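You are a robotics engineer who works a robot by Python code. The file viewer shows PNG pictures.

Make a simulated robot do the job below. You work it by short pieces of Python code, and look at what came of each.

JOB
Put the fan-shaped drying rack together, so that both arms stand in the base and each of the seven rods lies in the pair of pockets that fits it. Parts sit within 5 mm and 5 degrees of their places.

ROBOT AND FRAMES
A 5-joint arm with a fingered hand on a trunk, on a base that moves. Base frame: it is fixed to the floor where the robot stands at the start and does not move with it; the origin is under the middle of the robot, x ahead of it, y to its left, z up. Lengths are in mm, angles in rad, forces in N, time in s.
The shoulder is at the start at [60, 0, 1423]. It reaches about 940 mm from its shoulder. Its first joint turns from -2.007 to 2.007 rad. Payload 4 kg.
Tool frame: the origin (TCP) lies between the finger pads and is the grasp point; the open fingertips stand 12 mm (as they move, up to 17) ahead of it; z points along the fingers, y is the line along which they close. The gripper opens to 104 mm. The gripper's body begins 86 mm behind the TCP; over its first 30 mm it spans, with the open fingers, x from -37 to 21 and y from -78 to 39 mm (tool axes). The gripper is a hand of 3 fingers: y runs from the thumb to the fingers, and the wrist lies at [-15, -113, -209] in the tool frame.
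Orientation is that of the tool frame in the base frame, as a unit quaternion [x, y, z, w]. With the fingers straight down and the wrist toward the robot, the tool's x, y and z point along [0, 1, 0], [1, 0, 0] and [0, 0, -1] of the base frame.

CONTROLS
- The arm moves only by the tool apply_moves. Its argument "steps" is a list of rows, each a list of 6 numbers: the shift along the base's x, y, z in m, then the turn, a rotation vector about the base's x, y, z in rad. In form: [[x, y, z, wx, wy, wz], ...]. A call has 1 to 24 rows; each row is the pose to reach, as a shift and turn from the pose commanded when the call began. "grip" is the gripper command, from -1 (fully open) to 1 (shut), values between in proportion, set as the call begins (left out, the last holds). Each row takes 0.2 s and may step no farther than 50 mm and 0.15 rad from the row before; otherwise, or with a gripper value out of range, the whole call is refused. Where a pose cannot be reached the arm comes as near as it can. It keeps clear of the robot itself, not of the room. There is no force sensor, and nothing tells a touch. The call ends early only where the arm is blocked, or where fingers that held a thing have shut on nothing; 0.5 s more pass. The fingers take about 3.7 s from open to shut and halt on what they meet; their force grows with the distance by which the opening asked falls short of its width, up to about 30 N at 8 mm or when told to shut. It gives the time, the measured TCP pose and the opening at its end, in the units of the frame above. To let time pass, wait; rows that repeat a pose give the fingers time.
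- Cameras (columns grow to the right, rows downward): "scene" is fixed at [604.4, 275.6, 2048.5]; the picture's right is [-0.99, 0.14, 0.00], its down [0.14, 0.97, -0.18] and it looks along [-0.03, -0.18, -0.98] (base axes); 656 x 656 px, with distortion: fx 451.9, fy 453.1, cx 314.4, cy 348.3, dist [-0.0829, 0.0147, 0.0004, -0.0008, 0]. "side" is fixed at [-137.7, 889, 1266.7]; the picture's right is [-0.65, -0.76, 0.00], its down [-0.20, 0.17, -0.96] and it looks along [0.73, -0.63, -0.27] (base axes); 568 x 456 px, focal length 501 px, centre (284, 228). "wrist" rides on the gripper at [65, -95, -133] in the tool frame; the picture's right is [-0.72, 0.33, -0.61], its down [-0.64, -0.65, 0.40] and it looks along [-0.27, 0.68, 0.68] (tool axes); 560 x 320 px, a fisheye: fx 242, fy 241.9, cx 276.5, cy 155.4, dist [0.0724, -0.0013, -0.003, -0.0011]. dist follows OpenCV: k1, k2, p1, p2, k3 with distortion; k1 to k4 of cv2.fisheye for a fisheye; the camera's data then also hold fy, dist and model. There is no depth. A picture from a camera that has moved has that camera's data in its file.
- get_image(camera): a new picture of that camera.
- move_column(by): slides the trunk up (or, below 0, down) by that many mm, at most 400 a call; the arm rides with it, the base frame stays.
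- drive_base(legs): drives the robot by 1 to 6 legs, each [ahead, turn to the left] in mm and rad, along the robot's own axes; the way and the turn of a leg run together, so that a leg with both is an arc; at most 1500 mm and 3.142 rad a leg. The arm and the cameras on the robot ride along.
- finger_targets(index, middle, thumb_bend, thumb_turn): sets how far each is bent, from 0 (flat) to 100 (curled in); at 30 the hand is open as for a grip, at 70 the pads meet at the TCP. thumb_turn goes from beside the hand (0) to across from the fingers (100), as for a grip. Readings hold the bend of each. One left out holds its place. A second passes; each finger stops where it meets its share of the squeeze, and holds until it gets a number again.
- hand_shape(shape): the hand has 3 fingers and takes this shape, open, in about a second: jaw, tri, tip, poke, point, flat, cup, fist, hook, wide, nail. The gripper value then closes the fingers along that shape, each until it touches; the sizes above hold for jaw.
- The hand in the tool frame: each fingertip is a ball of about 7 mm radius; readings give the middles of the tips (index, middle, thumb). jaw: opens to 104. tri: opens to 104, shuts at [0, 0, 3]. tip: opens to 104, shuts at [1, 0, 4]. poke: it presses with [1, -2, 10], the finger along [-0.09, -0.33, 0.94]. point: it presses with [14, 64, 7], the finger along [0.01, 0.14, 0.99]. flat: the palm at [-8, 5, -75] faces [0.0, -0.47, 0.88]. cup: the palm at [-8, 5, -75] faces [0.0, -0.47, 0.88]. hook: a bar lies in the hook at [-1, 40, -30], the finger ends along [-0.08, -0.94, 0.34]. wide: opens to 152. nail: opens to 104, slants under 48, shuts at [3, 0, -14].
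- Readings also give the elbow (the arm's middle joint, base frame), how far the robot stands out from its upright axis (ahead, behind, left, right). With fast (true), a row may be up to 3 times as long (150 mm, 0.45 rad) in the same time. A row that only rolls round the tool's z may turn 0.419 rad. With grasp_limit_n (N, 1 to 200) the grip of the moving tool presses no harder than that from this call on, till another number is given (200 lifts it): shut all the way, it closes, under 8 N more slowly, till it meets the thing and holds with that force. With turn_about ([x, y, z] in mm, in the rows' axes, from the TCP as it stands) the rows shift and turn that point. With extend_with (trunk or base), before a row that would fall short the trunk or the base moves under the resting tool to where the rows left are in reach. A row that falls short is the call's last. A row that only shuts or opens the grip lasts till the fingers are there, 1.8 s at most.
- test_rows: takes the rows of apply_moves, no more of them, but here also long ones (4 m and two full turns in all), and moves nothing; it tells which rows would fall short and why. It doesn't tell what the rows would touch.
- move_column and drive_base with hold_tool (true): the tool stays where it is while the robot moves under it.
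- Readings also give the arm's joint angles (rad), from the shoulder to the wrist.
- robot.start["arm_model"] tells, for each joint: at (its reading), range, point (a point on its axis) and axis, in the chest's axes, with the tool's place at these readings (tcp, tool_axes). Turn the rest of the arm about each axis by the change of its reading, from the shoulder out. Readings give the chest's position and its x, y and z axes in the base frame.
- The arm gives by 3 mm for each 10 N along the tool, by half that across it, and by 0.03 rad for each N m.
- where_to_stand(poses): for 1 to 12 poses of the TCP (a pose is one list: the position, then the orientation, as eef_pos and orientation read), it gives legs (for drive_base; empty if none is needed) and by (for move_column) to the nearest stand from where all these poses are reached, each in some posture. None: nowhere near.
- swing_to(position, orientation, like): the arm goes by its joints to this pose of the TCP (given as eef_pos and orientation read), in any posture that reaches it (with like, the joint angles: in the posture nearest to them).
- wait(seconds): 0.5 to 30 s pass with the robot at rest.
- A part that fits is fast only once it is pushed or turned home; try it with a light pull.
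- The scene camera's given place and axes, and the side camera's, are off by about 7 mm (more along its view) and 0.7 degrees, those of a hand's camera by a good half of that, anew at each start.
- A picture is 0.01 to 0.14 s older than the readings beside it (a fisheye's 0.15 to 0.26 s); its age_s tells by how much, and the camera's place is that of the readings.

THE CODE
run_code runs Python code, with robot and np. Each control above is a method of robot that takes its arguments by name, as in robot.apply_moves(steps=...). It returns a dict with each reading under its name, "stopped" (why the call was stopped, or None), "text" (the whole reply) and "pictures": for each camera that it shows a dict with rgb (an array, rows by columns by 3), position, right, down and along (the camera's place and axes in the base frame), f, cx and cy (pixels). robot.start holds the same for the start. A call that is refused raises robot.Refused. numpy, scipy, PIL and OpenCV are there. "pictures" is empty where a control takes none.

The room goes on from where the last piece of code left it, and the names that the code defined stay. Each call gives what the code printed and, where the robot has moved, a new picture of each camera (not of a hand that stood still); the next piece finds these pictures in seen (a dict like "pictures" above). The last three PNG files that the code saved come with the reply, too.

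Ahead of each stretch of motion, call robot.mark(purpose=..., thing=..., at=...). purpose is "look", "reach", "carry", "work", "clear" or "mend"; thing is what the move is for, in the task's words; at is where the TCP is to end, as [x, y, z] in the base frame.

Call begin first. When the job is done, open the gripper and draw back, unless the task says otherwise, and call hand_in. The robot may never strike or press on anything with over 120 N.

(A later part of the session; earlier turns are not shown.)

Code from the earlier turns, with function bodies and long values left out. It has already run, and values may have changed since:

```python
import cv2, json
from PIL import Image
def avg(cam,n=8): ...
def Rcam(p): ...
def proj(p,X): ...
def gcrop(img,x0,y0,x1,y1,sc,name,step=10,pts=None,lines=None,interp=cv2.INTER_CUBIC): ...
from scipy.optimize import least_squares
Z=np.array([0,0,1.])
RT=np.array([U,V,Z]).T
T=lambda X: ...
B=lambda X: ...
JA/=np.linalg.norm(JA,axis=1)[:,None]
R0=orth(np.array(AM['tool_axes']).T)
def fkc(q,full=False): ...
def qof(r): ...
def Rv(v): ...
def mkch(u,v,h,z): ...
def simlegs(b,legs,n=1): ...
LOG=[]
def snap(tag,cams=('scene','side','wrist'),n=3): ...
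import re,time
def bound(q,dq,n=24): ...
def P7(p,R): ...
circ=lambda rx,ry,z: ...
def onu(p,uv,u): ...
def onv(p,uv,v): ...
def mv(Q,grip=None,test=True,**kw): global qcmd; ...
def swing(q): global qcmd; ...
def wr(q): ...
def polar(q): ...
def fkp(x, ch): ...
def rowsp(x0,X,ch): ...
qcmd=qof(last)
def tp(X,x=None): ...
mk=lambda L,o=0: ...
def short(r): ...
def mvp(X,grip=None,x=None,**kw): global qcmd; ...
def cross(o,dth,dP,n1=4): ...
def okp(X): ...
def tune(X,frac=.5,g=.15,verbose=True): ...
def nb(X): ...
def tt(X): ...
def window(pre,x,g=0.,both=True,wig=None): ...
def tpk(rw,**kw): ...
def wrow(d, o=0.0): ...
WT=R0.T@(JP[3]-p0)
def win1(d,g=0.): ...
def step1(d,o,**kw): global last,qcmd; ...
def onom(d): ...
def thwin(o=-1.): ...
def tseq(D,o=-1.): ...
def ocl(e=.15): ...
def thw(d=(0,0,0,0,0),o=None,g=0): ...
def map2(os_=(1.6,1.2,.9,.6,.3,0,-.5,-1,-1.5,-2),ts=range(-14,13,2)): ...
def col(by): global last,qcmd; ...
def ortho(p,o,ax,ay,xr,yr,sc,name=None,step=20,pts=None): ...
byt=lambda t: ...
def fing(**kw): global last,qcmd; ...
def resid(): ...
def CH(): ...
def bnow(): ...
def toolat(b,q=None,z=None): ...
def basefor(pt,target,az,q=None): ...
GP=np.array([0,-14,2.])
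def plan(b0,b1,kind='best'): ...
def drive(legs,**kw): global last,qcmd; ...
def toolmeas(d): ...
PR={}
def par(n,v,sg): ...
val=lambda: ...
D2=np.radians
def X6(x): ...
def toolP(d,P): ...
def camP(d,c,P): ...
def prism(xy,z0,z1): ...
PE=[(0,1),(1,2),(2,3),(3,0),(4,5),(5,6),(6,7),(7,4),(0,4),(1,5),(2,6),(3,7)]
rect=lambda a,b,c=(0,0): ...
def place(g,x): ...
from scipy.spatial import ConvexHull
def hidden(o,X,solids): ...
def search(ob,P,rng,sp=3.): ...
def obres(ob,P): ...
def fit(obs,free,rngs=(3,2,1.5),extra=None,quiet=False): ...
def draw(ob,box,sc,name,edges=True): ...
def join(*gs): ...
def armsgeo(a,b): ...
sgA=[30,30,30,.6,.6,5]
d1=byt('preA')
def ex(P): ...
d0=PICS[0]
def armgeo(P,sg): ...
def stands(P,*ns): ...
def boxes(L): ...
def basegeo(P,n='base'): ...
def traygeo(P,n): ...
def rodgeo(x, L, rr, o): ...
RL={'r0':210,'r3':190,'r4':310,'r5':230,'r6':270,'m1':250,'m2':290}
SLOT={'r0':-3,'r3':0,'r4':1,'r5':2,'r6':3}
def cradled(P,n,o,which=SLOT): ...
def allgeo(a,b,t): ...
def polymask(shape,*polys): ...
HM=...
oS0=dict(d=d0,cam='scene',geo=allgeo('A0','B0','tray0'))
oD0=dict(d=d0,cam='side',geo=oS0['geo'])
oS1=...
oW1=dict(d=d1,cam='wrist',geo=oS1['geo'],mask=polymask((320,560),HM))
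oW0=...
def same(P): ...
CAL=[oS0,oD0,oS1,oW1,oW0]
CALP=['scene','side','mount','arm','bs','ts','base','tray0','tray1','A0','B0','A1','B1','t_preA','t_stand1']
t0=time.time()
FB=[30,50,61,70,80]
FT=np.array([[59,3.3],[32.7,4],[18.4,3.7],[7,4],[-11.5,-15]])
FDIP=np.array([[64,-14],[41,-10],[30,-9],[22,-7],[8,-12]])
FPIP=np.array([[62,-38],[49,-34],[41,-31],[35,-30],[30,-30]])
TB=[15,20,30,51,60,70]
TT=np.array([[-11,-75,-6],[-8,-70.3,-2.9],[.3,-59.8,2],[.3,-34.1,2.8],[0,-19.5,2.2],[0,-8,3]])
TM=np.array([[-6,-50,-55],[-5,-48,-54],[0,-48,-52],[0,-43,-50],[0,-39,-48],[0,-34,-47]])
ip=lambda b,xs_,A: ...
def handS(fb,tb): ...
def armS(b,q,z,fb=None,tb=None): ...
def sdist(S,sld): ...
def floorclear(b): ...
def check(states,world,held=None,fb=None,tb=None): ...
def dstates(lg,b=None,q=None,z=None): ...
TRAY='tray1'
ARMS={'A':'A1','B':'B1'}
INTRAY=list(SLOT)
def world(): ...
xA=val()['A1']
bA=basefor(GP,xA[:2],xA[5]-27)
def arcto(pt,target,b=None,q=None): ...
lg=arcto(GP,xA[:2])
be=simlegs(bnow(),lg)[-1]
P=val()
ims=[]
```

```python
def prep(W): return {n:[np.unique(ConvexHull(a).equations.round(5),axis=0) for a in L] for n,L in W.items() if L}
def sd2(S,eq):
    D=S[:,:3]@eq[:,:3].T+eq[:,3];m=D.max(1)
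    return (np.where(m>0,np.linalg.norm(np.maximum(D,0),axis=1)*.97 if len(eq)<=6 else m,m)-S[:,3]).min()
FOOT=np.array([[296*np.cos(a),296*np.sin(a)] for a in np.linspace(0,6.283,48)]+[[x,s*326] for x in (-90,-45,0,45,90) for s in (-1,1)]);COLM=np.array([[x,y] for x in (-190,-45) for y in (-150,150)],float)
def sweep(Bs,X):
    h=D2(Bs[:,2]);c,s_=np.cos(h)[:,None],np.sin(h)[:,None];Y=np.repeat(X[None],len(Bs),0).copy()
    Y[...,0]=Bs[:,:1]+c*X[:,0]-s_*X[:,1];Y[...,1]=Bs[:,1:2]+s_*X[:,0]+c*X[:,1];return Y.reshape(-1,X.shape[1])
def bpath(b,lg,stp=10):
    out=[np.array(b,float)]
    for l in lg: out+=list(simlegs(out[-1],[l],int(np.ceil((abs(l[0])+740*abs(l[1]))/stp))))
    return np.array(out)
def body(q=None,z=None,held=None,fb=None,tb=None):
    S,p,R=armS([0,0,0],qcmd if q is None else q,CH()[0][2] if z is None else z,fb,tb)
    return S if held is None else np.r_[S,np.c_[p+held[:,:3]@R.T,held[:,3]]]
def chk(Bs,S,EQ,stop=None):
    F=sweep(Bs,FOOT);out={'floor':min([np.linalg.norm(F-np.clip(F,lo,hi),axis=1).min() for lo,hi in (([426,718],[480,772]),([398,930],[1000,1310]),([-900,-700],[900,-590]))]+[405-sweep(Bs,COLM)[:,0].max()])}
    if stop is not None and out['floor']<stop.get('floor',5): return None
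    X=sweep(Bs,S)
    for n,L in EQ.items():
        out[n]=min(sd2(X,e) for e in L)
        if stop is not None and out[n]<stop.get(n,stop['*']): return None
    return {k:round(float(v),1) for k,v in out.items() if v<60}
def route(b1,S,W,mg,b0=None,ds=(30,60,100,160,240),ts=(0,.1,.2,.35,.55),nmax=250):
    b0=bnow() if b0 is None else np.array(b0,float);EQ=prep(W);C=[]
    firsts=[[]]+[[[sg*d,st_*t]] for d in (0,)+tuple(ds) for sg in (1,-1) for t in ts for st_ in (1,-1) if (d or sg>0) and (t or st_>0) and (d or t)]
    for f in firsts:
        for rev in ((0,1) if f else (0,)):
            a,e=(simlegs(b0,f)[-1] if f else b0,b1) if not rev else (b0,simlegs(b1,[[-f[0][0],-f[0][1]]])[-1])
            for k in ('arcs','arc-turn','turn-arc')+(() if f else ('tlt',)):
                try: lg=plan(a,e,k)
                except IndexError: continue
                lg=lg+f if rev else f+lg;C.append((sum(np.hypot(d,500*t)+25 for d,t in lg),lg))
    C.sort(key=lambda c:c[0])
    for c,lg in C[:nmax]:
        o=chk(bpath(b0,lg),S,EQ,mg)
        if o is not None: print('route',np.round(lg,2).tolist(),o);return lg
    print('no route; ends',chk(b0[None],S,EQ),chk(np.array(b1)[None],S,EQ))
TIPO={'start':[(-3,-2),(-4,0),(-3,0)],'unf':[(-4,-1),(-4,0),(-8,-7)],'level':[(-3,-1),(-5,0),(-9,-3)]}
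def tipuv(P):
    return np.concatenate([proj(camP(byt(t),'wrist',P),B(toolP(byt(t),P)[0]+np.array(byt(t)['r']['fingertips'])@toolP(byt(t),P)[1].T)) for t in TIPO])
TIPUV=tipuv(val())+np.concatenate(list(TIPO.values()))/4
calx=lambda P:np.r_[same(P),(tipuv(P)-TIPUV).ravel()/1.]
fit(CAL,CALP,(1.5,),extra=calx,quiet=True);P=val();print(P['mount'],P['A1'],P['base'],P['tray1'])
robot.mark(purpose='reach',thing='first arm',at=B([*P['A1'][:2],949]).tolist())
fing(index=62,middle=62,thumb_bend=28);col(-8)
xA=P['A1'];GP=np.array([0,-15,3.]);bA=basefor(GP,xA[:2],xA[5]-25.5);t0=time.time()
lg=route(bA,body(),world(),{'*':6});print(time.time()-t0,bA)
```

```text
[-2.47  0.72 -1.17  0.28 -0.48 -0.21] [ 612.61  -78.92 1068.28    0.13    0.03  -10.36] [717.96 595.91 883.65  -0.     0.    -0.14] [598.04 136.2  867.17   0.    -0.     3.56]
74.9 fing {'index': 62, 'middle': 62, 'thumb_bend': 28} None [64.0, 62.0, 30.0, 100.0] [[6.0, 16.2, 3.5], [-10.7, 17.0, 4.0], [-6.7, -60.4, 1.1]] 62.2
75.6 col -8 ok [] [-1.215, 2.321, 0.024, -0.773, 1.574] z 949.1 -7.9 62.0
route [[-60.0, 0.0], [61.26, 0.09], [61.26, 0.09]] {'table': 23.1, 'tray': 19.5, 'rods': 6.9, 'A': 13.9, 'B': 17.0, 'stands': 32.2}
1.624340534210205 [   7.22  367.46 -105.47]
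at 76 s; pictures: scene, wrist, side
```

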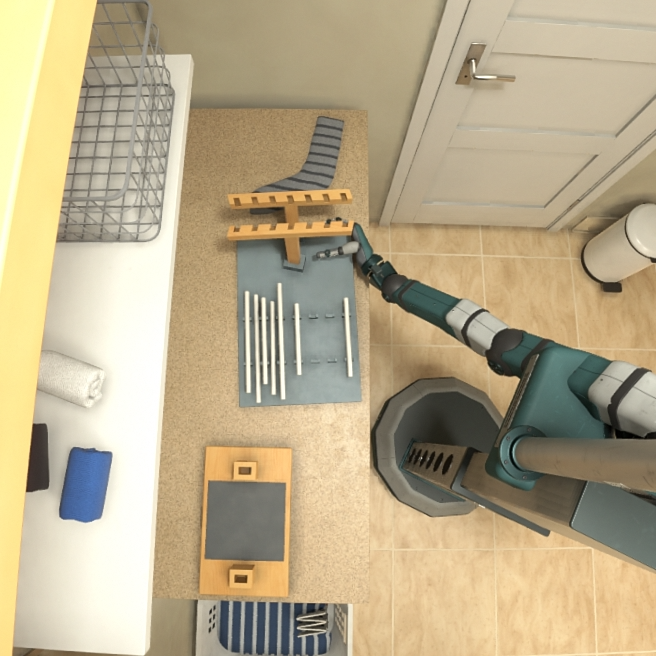

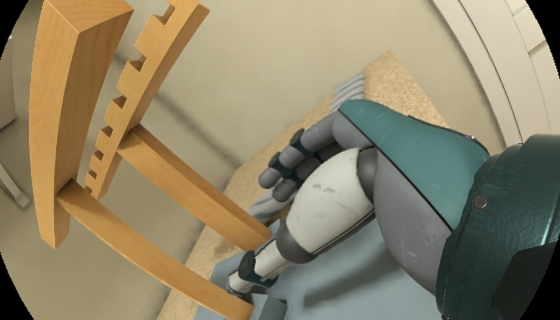

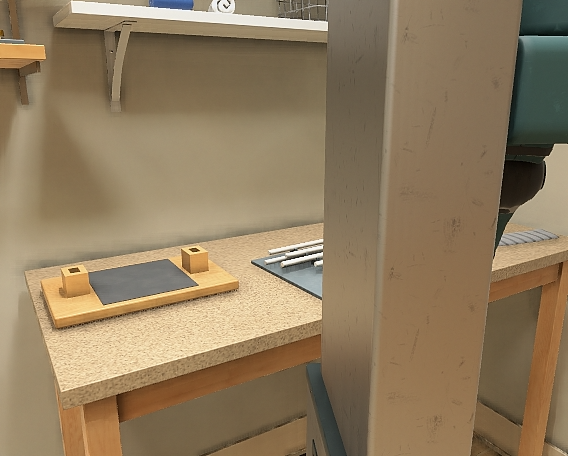

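```python
r=drive(lg);col(-3)
def newsnap(tag,cams=('scene','side','wrist')):
    d=snap(tag,cams);par('t_'+tag,np.zeros(6),[.7,.7,.7,.08,.08,.08]);return d
def handmask(d,c,grow=3.):
    P=val();cam=camP(d,c,P);p,R=toolP(d,P);r=d['r'];H=np.r_[handS(r['bend'][0],r['bend'][2]),np.c_[r['fingertips'],[8,8,9]]]
    m=np.zeros(cam['rgb'].shape[:2],np.uint8)
    if c=='wrist':
        H=H[H[:,2]>-100];cv2.fillPoly(m,[np.array([(335,95),(380,95),(490,135),(560,125),(560,320),(430,320),(425,300),(372,225),(335,150)],np.int32)],1);S=np.c_[p+H[:,:3]@R.T,H[:,3]]
    else:
        ch=d['ch'];w=T(ch[0]+fkc(qof(r),True)[2]@ch[1].T);S=np.r_[np.c_[p+H[:,:3]@R.T,H[:,3]],np.c_[np.linspace(w[2],w[3],20),np.linspace(55,45,20)],np.c_[np.linspace(w[1],w[2],14),np.full(14,60)]]
        for bx in (prism([[-215,-135],[-45,-135],[-45,135],[-215,135]],-900,300),prism([[-90,-235],[170,-235],[170,235],[-90,235]],-190,-95)):
            X=np.concatenate([np.linspace(bx[a],bx[b],25) for a,b in PE])@ch[1].T+ch[0];cc=(X-cam['position'])@Rcam(cam);k=(cc[:,2]>30)&(np.hypot(cc[:,0],cc[:,1])<1.4*cc[:,2])
            if k.sum()>2: cv2.fillConvexPoly(m,cv2.convexHull(proj(cam,X[k]).astype(np.int32)),1)
    cc=(B(S[:,:3])-cam['position'])@Rcam(cam);uv=proj(cam,B(S[:,:3]))
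    for (u,v),a,rr in zip(uv,cc,S[:,3]):
        if a[2]>10 and (c=='wrist' or np.hypot(*a[:2])<1.3*a[2]): cv2.circle(m,(int(round(u)),int(round(v))),int(cam['f']*rr/(np.linalg.norm(a) if c=='wrist' else a[2])+grow),1,-1)
    return m>0
def mkobs(d,geo,cams=None): return [dict(d=d,cam=c,geo=geo,mask=handmask(d,c,3 if c=='wrist' else 2)) for c in (cams or ('scene','wrist','side')) if c in d]
d2=newsnap('atA');par('A2',P['A1'],sgA);par('B2',P['B1'],sgA)
O2=mkobs(d2,armsgeo('A2','B2'),('scene','wrist'));fit(O2,['A2','B2','t_atA'],(3,1.5))
P=val();p,R=toolP(d2,P);print('post in tool',R.T@(np.array([*P['A2'][:2],p[2]])-p),'skew',np.degrees(np.arctan2(R[1,2],R[0,2]))-P['A2'][5])
draw(O2[1],(0,0,400,320),3,'a.png')
```

```text
78.2 drive [[-60.0, 0.0], [61.255, 0.09], [61.255, 0.092]] [] base [   7.07  367.63 -105.55] err [-0.16  0.17 -0.08] tcp [608.62 -94.98 949.2 ] [-1.215, 2.325, 0.019, -0.773, 1.574]
78.8 col -3 ok [] [-1.215, 2.325, 0.019, -0.773, 1.574] z 944.8 -4.4 65.0
A2 [ 612.6   -79.92 1066.4     0.16   -0.05  -10.43] +- [0.16 0.3  0.59 0.12 0.1  0.08]
B2 [ 617.23 -159.9  1066.38    0.22   -0.07   17.65] +- [0.17 0.32 0.57 0.17 0.1  0.09]
t_atA [ 0.34  1.25 -0.12 -0.04  0.02  0.03] +- [0.29 0.39 0.58 0.08 0.07 0.07]
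[('atA', 'scene', 263, 0.12), ('atA', 'wrist', 226, 0.08)]
post in tool [ -0.04 -14.01   4.15] skew 11.526810384893858
at 79 s; pictures: scene, wrist, side, a.png
```

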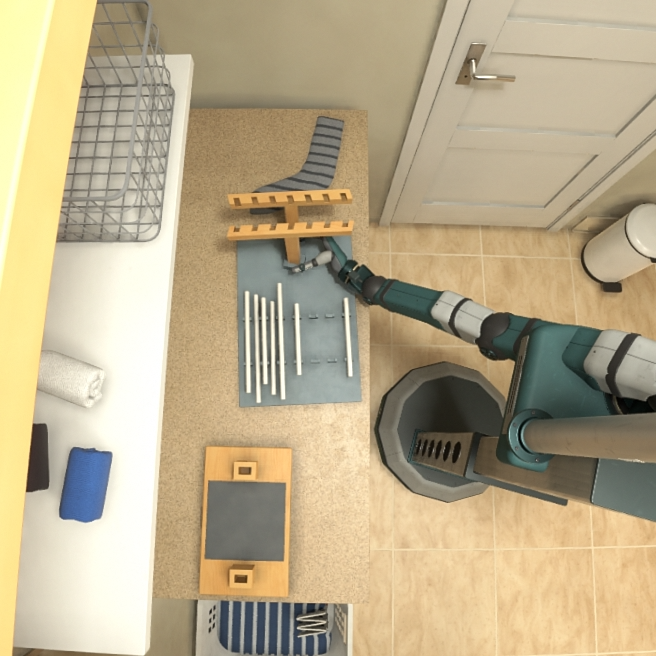

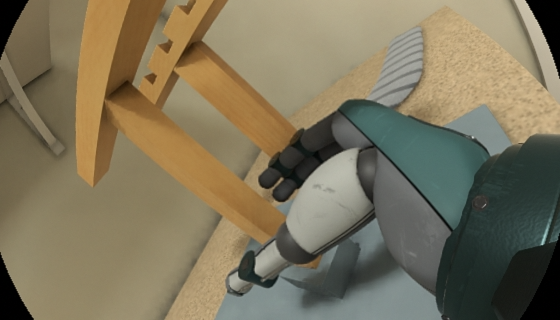

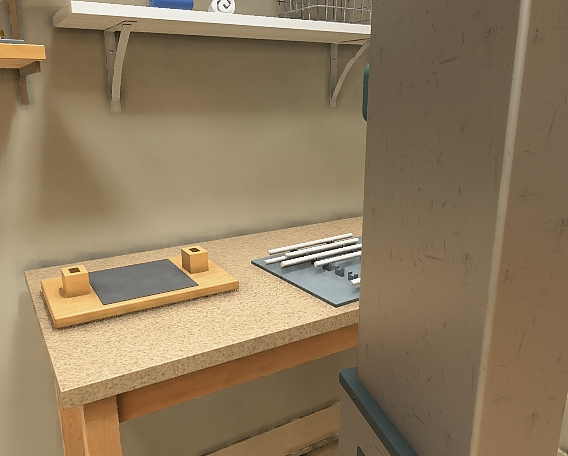

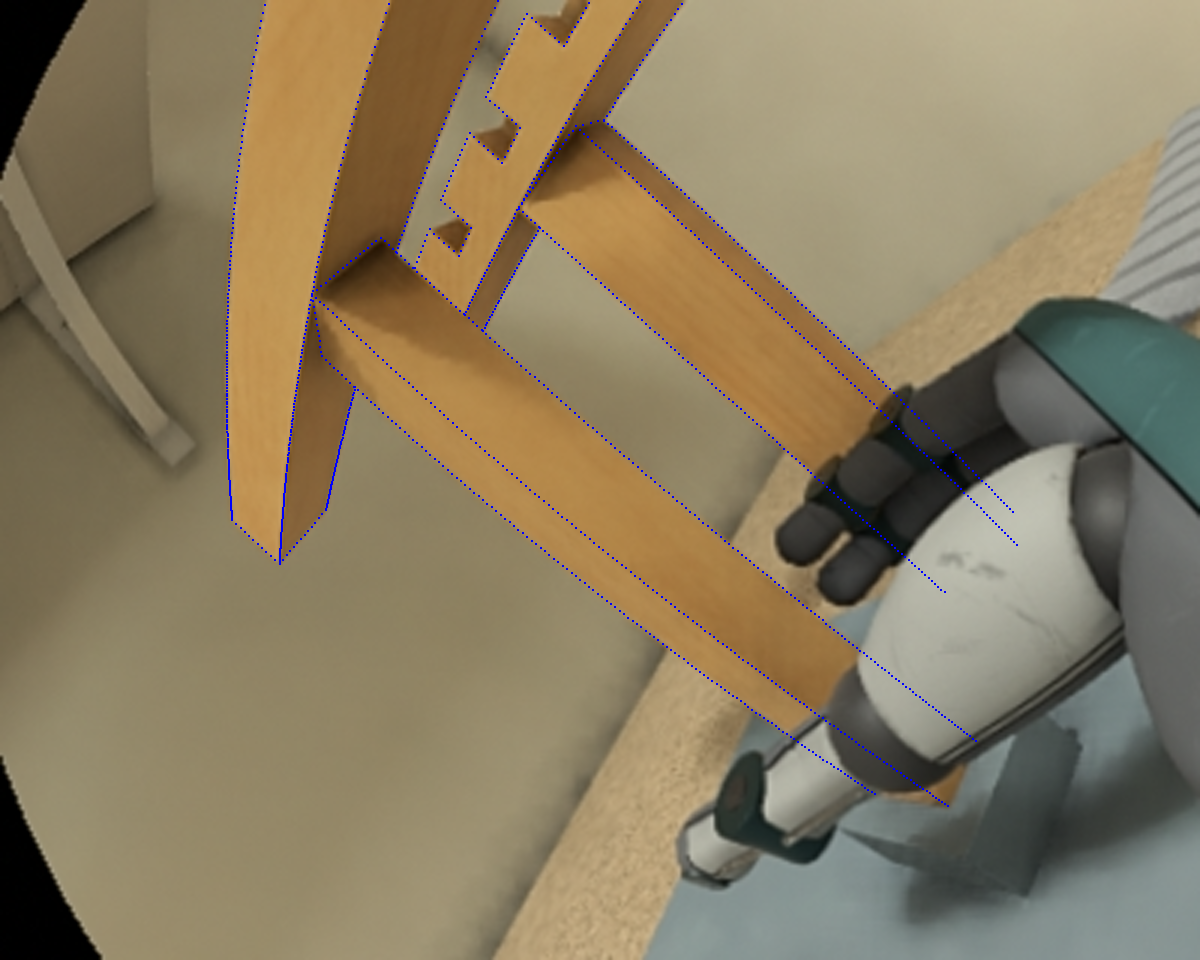

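```python
fing(index=78,middle=78,thumb_bend=60)
def rest(t=.5):
    global last,qcmd
    r=robot.wait(seconds=t);last=r;LOG.append({k:v for k,v in r.items() if k!='pictures'});qcmd=qof(r);print(r['time'],'wait',T(r['eef_pos']),r['bend'],r['fingertips'],r['width']);return r
rest(.6)
CAL+=mkobs(d2,allgeo('A1','B1','tray1'));CALP.append('t_atA');fit(CAL,CALP,(2,1.5),extra=calx,quiet=True);P=val();print(P['mount'],P['A1'],P['base'],P['tray1'],P['t_atA'])
d3=newsnap('gripA');par('A3',P['A1'],[30,30,30,3,3,5]);O3=mkobs(d3,armsgeo('A3','B1'),('scene','wrist'));fit(O3,['A3','t_gripA'],(4,2,1.5))
print(thw(o=0),resid())
```

```text
80.1 fing {'index': 78, 'middle': 78, 'thumb_bend': 60} None [76.0, 76.0, 58.0, 100.0] [[5.7, -4.8, -7.1], [-9.1, -3.3, -8.2], [-1.5, -31.3, 3.4]] 13.3
80.7 wait [608.88 -97.17 944.7 ] [77.0, 77.0, 58.0, 100.0] [[5.2, -5.7, -8.4], [-9.4, -3.9, -10.0], [-1.1, -32.0, 3.3]] 14.1
[-2.33  0.85 -1.04  0.32 -0.53 -0.19] [ 612.83  -80.18 1067.58    0.18    0.01  -10.4 ] [718.38 594.9  883.14  -0.     0.    -0.16] [598.3  135.17 866.45  -0.01  -0.     3.54] [-0.06  1.26  1.02 -0.03  0.04  0.  ]
A3 [ 607.64  -76.51 1067.86   -1.03   -1.66  -10.43] +- [0.15 0.12 0.13 0.1  0.07 0.07]
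t_gripA [ 0.06  0.53 -0.42 -0.02  0.05  0.01] +- [0.22 0.27 0.13 0.06 0.06 0.06]
[('gripA', 'scene', 251, 0.12), ('gripA', 'wrist', 251, 0.09)]
(-10, 3) -0.296875
at 81 s; pictures: scene, wrist, side
```

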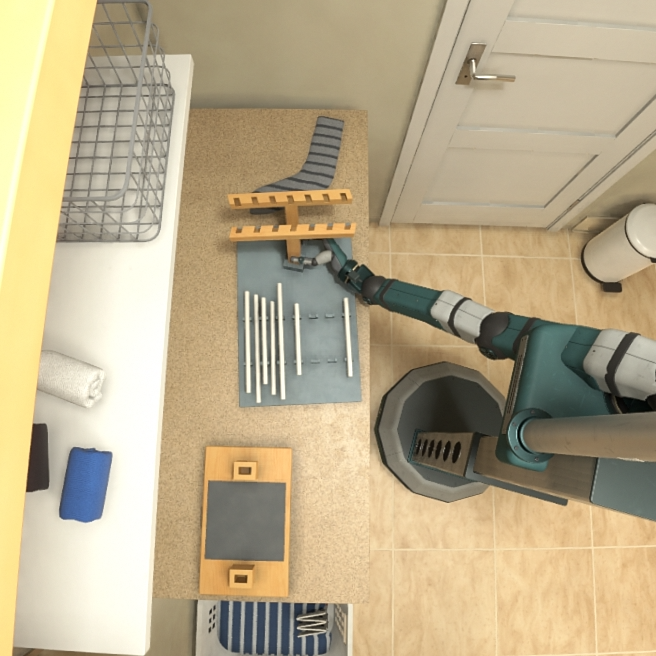

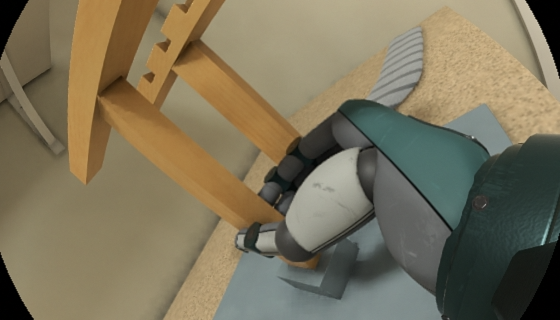

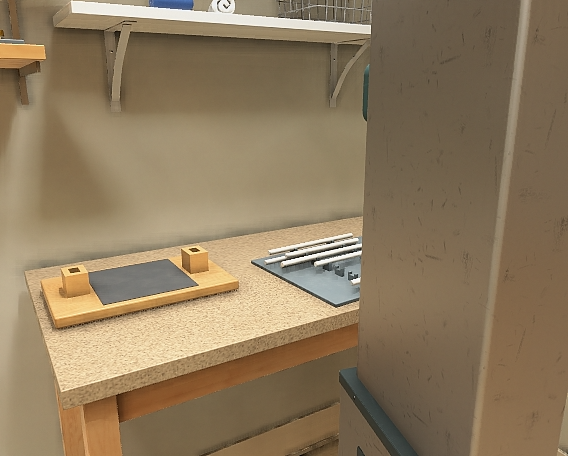

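```python
robot.mark(purpose='carry',thing='first arm',at=B([718.4,705,960]).tolist())
col(8)
def heldgeo(n,d,sg):
    def g(P):
        p,R=toolP(d,P);a,Ra=X6(P[n]);M=np.array([[0,0,1],[0,-1,0],[1,0,0.]]);return p+R@M@a,R@M@Ra
    return g
MT=np.array([[0,0,1],[0,-1,0],[1,0,0.]])
def to6(p,R):
    z=R[:,2];ax=np.cross(Z,z);t=ax/max(np.linalg.norm(ax),1e-9)*np.arccos(np.clip(z[2],-1,1));Y=Rv(t).T@R
    return np.r_[p,np.degrees(t[:2]),np.degrees(np.arctan2(Y[1,0],Y[0,0]))]
def inhand(d,x):
    p,R=toolP(d,val());a,Ra=X6(x);return to6(MT@R.T@(a-p),MT@R.T@Ra)
def fromhand(pR,h):
    p,R=pR;a,Ra=X6(h);return to6(p+R@MT@a,R@MT@Ra)
hA=inhand(d3,val()['A3']);print(hA)
d=newsnap('liftA1');par('A4',fromhand(toolP(d,val()),hA),[30,30,30,3,3,5]);par('B4',val()['B1'],sgA)
O=mkobs(d,lambda P,o:join(place(armgeo(P,1),P['A4']),place(armgeo(P,-1),P['B4']),stands(P,'A1','B1')),('scene','wrist'));fit(O,['A4','B4','t_liftA1'],(5,3,1.5));print(inhand(d,val()['A4']),val()['B1'],last['fingertips'])
```

```text
81.5 col 8 ok [] [-1.215, 2.321, 0.026, -0.78, 1.569] z 953.1 8.4 57.0
[ -0.54  18.58 123.62  -0.98  -1.63 -11.53]
A4 [ 608.4   -75.25 1077.07   -1.5    -1.68  -10.34] +- [0.16 0.29 0.57 0.11 0.08 0.08]
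B4 [ 617.33 -159.94 1067.9     0.29   -0.09   17.65] +- [0.17 0.32 0.57 0.16 0.1  0.09]
t_liftA1 [ 0.19  0.41 -0.45 -0.02  0.07  0.04] +- [0.28 0.37 0.58 0.08 0.07 0.07]
[('liftA1', 'scene', 254, 0.12), ('liftA1', 'wrist', 253, 0.12)]
[ -0.23  19.63 123.95  -1.41  -1.59 -11.47] [ 617.33 -160.22 1067.53    0.24   -0.01   17.58] [[5.2, -5.7, -8.4], [-9.7, -4.9, -10.8], [-1.1, -32.0, 3.3]]
at 82 s; pictures: scene, wrist, side
```

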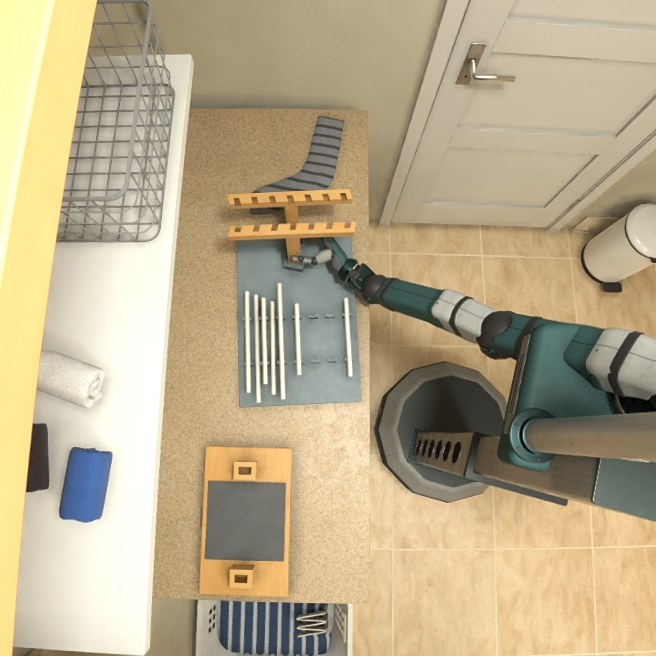

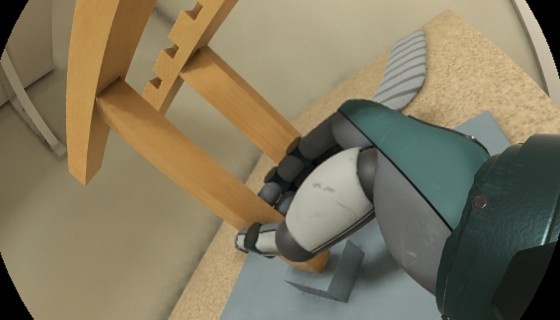

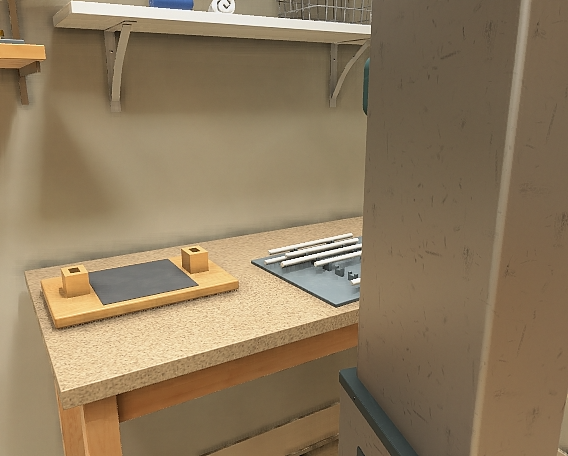

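```python
def colto(left,stp=20):
    n=0
    while abs(last['trunk travel left (down, up)'][1]-left)>.6 and n<3:
        if not col(float(np.clip(last['trunk travel left (down, up)'][1]-left,-stp,stp))): n+=1;stp=max(4,stp/2)
colto(0,19)
d=newsnap('liftA2');par('A4',fromhand(toolP(d,val()),hA),[30,30,30,3,3,5])
O=mkobs(d,lambda P,o:join(place(armgeo(P,1),P['A4']),place(armgeo(P,-1),P['B4']),stands(P,'A1','B1')),('scene','wrist'));fit(O,['A4','B4','t_liftA2'],(8,4,1.5));hA=inhand(d,val()['A4']);print(hA,last['fingertips'],thw(o=0),resid())
draw(O[1],(0,0,400,320),3,'a.png');gcrop(d['wrist']['rgb'],270,220,380,320,8,'b.png')
```

```text
82.5 col 19.0 ok [] [-1.215, 2.316, 0.038, -0.784, 1.573] z 973.3 20.2 38.0
83.5 col 19.0 ok [] [-1.215, 2.323, 0.023, -0.777, 1.574] z 992.0 18.7 19.0
84.4 col 19.0 ok [] [-1.215, 2.323, 0.024, -0.777, 1.574] z 1010.7 18.7 0.0
A4 [ 607.68  -84.44 1133.86    3.52   -1.55  -10.43] +- [0.15 0.3  0.56 0.08 0.07 0.07]
B4 [ 617.47 -160.33 1067.17    0.15   -0.2    17.75] +- [0.17 0.33 0.58 0.27 0.11 0.1 ]
t_liftA2 [-0.62  0.77 -0.64 -0.05  0.    0.04] +- [0.19 0.34 0.56 0.07 0.07 0.07]
[('liftA2', 'scene', 263, 0.12), ('liftA2', 'wrist', 274, 0.16)]
[ -0.03   9.76 124.32   3.4   -1.57 -11.52] [[5.2, -5.7, -8.4], [-10.0, -5.5, -11.9], [1.3, -33.0, 4.1]] (-11, 3) -0.296875
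at 84 s; pictures: scene, wrist, side, a.png, b.png
```

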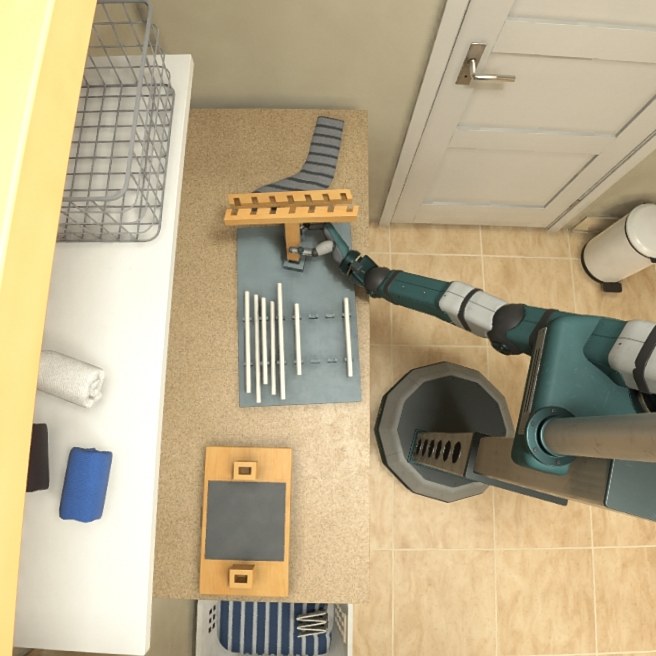

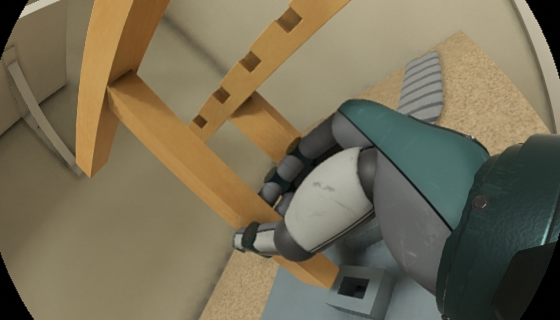

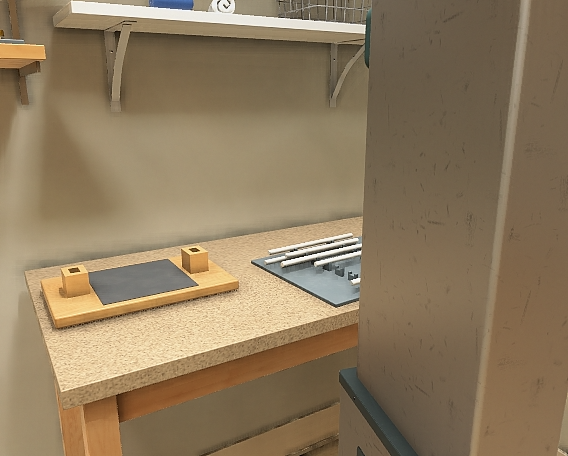

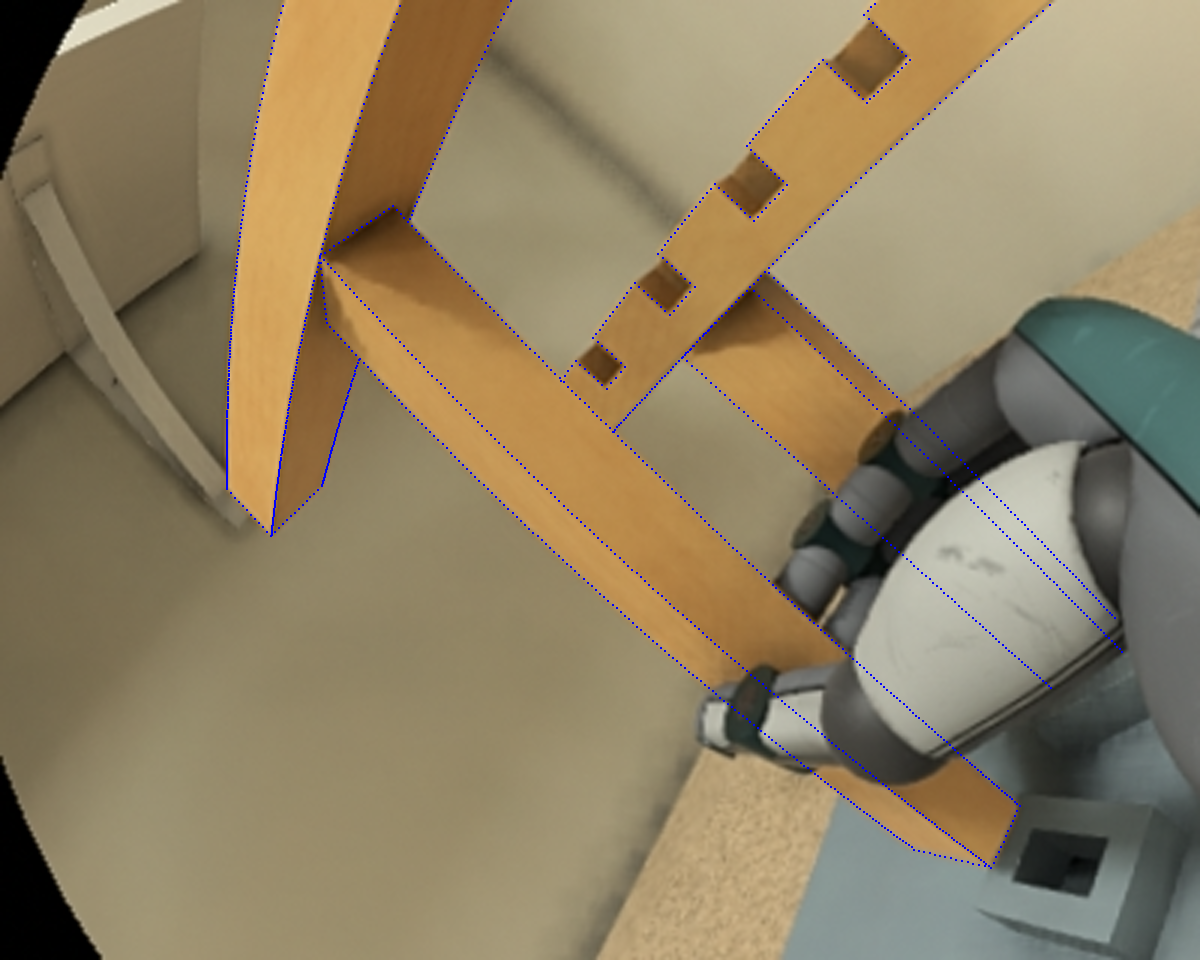

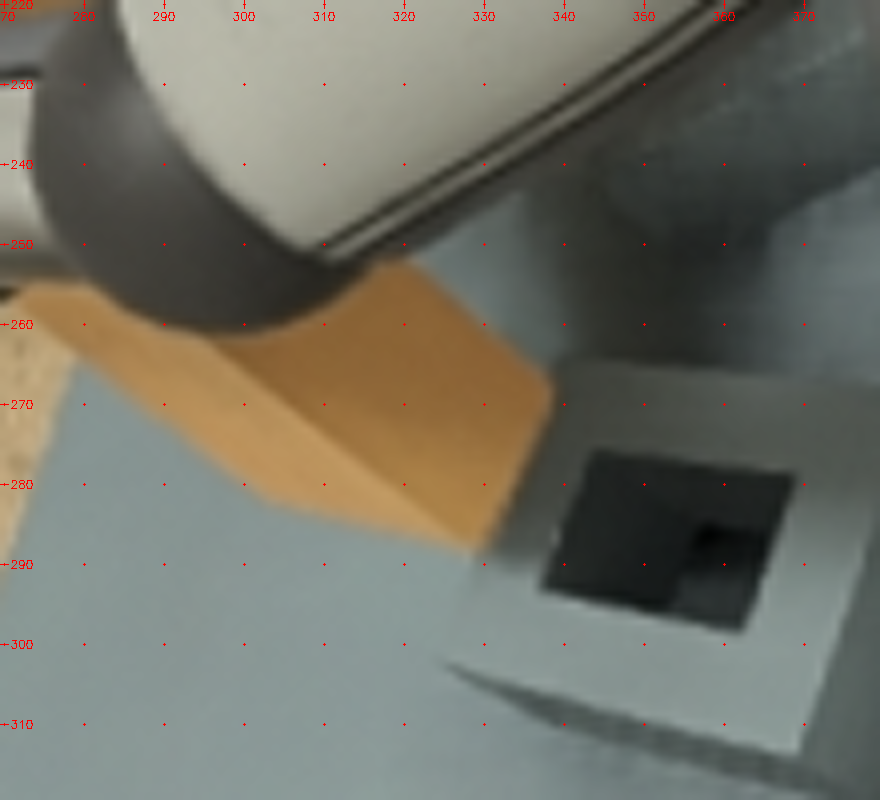

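```python
def qd_(q,dP,dR,dJ=0): return q+np.array([dJ,0,0,dP,dR])
def upright(h,want=(0,0),b=None):
    b=bnow() if b is None else b
    return least_squares(lambda x:fromhand(toolat(b,qd_(qcmd,*x)),h)[3:5]-want,[.001,.001]).x
def wmove(dP=0,dR=0,dJ=0,dth=None,tries=4,stp=.11,tol=.006,**kw):
    global qcmd,last
    goal=polar(qcmd)+[dJ,0,0,dP,dR]
    for k in range(tries):
        d=goal-polar(qcmd);d[1:3]=0
        if dJ==0: d[0]=0
        if k and abs(d).max()<tol: return True
        o=-.8-resid();tw=thw([d[0],0,0,0,0],o)
        if tw is None: print('no window');return False
        lo,hi=tw[0]+2.5,tw[1]-2.5;lo,hi=(lo,hi) if lo<hi else (np.mean(tw),)*2
        d[1]=np.clip(0 if (dth is None or k) else dth*1000,lo,hi)/1000
        n=max(1,int(np.ceil(np.hypot(d[3],d[4])/stp)));D=[d*[(i+1)/n,1,0,(i+1)/n,(i+1)/n] for i in range(n)]
        while len(D)>1 and 'every' not in tseq(D,o): D=D[:-1]
        r=robot.apply_moves(steps=[wrow(a,o)[0] for a in D],turn_about=wrow(D[0],o)[1],**kw);last=r;LOG.append({k_:v for k_,v in r.items() if k_!='pictures'});qcmd=qof(r)
        print(r['time'],'wmove',len(D),'/',n,tw,'BLOCK' if r['stopped'] else 'short' if short(r) else 'ok',qcmd.tolist(),'tcp',T(r['eef_pos']))
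        if len(D)==n and not short(r): return True
    return False
def armspheres(h,sg):
    L=[[x,y,z,5] for x in (-10,0,10) for y in (-4,4) for z in (-195,-185,-170,-150,-100,-50,-10)]+[[x,sg*.25*x,12,17] for x in np.linspace(-125,125,15)];L=np.array(L,float)
    a,Ra=X6(h);return np.c_[(a+L[:,:3]@Ra.T)@MT.T,L[:,3]]
def foot(h): a,Ra=X6(h);return MT@(a+Ra@[0,0,-200.])
def socket(s): P=val();p,R=X6(P['base']);return p+R@[0,s*P['bs'][3],P['bs'][6]]
def standfor(h,s):
    b=bnow();x=fromhand(toolat(b),h);az=b[2]-np.degrees(qcmd[0])+val()['base'][5]-x[5];return basefor(foot(h),socket(s),az)
x=upright(hA);print(x);wmove(*x)
ARMS={'B':'B1'};b1=standfor(hA,1);print(b1,fromhand(toolat(b1),hA))
lg=route(b1,body(held=armspheres(hA,1)),world(),{'*':15,'base':5,'floor':10})
```

```text
[-0.01 -0.07]
85.0 wmove 1 / 1 (-11, 3) ok [-1.215, 2.316, 0.038, -0.798, 1.506] tcp [ 609.62  -94.31 1010.3 ]
[  44.1  1048.26  -95.24] [ 718.62  720.14 1134.56   -0.08   -0.03   -0.16]
route [[-342.45, 0.35], [-342.45, -0.17]] {'floor': 21.0, 'base': 6.4, 'rods': 36.3, 'B': 24.6, 'stands': 41.5}
at 85 s; pictures: scene, wrist, side
```

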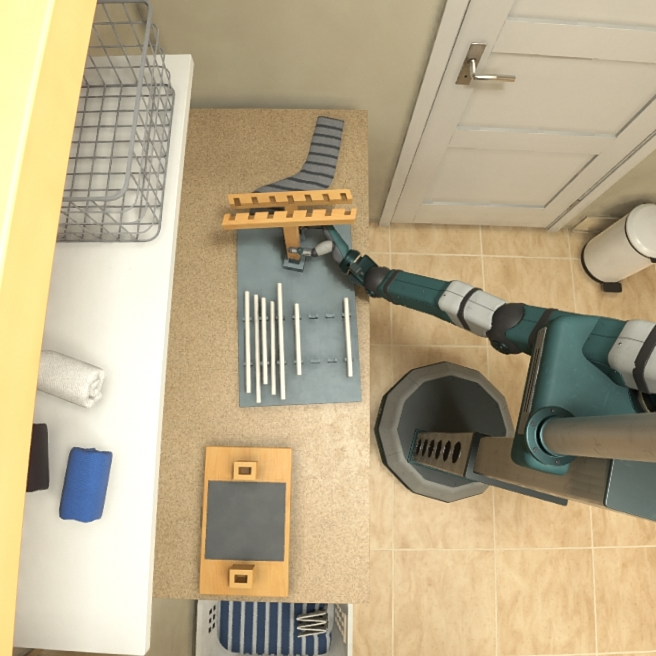

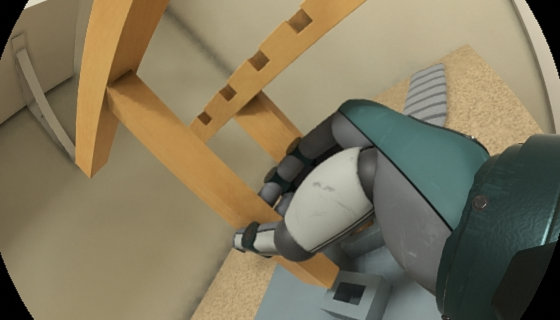

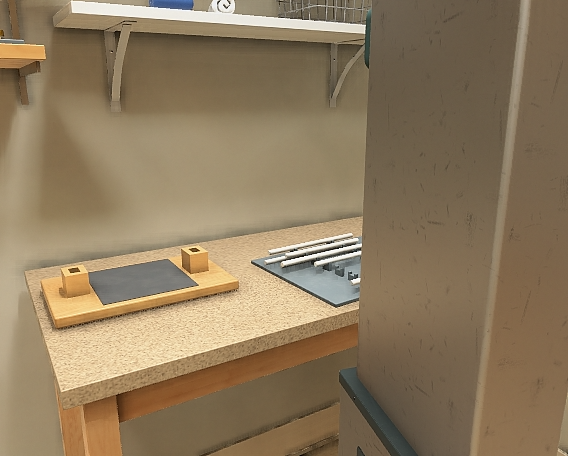

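```python
r=drive(lg[:1])
def measheld(tag,h,sg,cams=('scene','wrist','side'),rngs=(6,3,1.5),freebase=False):
    d=newsnap(tag,cams);n='H'+tag;par(n,fromhand(toolP(d,val()),h),[30,30,30,3,3,5]);arms=dict(ARMS)
    geo=lambda P,o:join(place(armgeo(P,sg),P[n]),basegeo(P,BASE),*[place(armgeo(P,1 if k=='A' else -1),P[m]) for k,m in arms.items()])
    O=mkobs(d,geo)
    if 'side' in cams and T(d['ch'][0])[1]>700: O=[o for o in O if o['cam']!='side' or o['mask'].mean()<.8]
    fit(O,[n,'t_'+tag]+([BASE] if freebase else []),rngs);h2=inhand(d,val()[n]);print('in hand',h2,last['fingertips']);return d,O,h2,val()[n]
BASE='base'
d,O,hA,x=measheld('midA',hA,1,('scene','wrist'))
b1=standfor(hA,1);print(b1,fromhand(toolat(b1),hA))
lg=route(b1,body(held=armspheres(hA,1)),world(),{'*':15,'base':4,'floor':10})
```

```text
87.7 drive [[-342.447, 0.346]] [] base [ 42.05 704.19 -85.76] err [ 0.88 -2.03 -0.01] tcp [ 763.78  474.39 1011.2 ] [-1.215, 2.318, 0.035, -0.796, 1.508]
HmidA [ 758.18  491.51 1132.44    0.11   -0.03    9.26] +- [0.19 0.12 0.34 0.05 0.09 0.08]
t_midA [-2.25  0.12 -1.79 -0.02 -0.02  0.04] +- [0.22 0.08 0.27 0.04 0.06 0.05]
[('midA', 'scene', 492, 0.15), ('midA', 'wrist', 253, 0.12)]
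in hand [ -0.1    9.67 124.38   3.45  -1.62 -11.6 ] [[5.2, -5.7, -8.4], [-10.0, -5.5, -11.9], [1.3, -33.0, 4.1]]
[  43.83 1046.93  -95.16] [ 718.5   719.48 1134.33    0.11   -0.07   -0.16]
route [[-171.57, -0.08], [-171.57, -0.09]] {'floor': 21.4, 'base': 6.1}
at 88 s; pictures: scene, wrist, side
```

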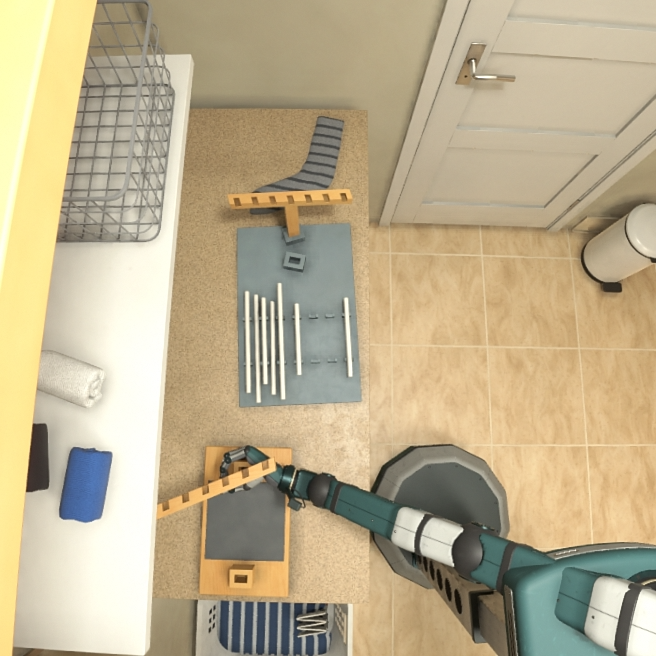

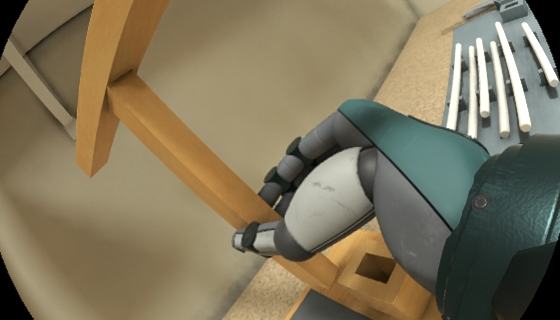

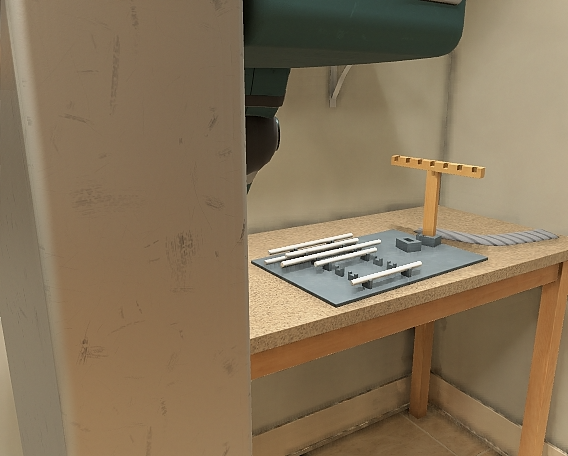

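```python
def fullgeo(a,b,t='tray1'): return lambda P,o:join(place(armgeo(P,1),P[a]),place(armgeo(P,-1),P[b]),stands(P,'A1','B1'),basegeo(P),traygeo(P,t),cradled(P,t,o))
d['side']=avg('side',3)
CAL+=mkobs(d,fullgeo('HmidA','B1'));CALP+=['HmidA','t_midA'];t0=time.time();fit(CAL,CALP,(1.5,),extra=calx,quiet=True);P=val();print(time.time()-t0,P['mount'],P['base'],P['bs'],P['HmidA'],[P[k][:3] for k in CALP if k[:2]=='t_'])
hA=inhand(d,P['HmidA']);b1=standfor(hA,1);print(b1,fromhand(toolat(b1),hA))
lg=route(b1,body(held=armspheres(hA,1)),world(),{'*':15,'base':3.5,'floor':10})
r=drive(lg)
d,O,hA,x=measheld('overL',hA,1)
def report(x,s):
    p,R=X6(x);f=p+R@[0,0,-200.];print('foot-socket',f-socket(s),'tilt',x[3:5],'yaw',round(x[5]-val()['base'][5],2))
report(x,1);draw(O[1],(260,220,400,320),8,'a.png')
if len(O)>2: draw(O[2],(20,130,200,320),5,'b.png')
```

```text
58.28540849685669 [-2.17  0.42 -1.16  0.25 -0.57 -0.23] [720.19 594.71 884.14   0.    -0.    -0.31] [108.2  178.25  19.66 124.94  26.79  20.83  44.76  15.24   9.26  98.17  95.04] [ 759.31  491.48 1133.35    0.13    0.09    9.13] [array([ 0.25, -1.03, -0.43]), array([ 0.1 , -0.07, -0.34]), array([0.12, 1.24, 1.47]), array([-0.43, -0.12, -0.75])]
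[  47.14 1046.68  -95.19] [ 720.86  719.2  1134.19    0.13   -0.     -0.31]
route [[-171.46, -0.1], [-171.46, -0.07]] {'floor': 18.1, 'base': 5.0}
90.8 drive [[-171.46, -0.096], [-171.46, -0.069]] [] base [  47.44 1046.92  -95.32] err [ 0.3   0.24 -0.13] tcp [ 720.57  699.87 1010.7 ] [-1.215, 2.318, 0.035, -0.796, 1.508]
HoverL [ 719.64  717.5  1133.34    0.37    0.06   -0.45] +- [0.15 0.08 0.09 0.04 0.05 0.05]
t_overL [ 0.41  0.29 -0.46  0.15 -0.01  0.07] +- [0.11 0.06 0.12 0.04 0.05 0.04]
[('overL', 'scene', 551, 0.14), ('overL', 'wrist', 296, 0.19), ('overL', 'side', 538, 0.17)]
in hand [ -1.26  10.27 124.04   3.56  -1.5  -11.73] [[5.2, -5.7, -8.4], [-10.0, -5.5, -11.9], [1.3, -33.0, 4.1]]
foot-socket [-1.44 -0.85  4.44] tilt [0.37 0.06] yaw -0.14
at 91 s; pictures: scene, wrist, side, a.png, b.png
```

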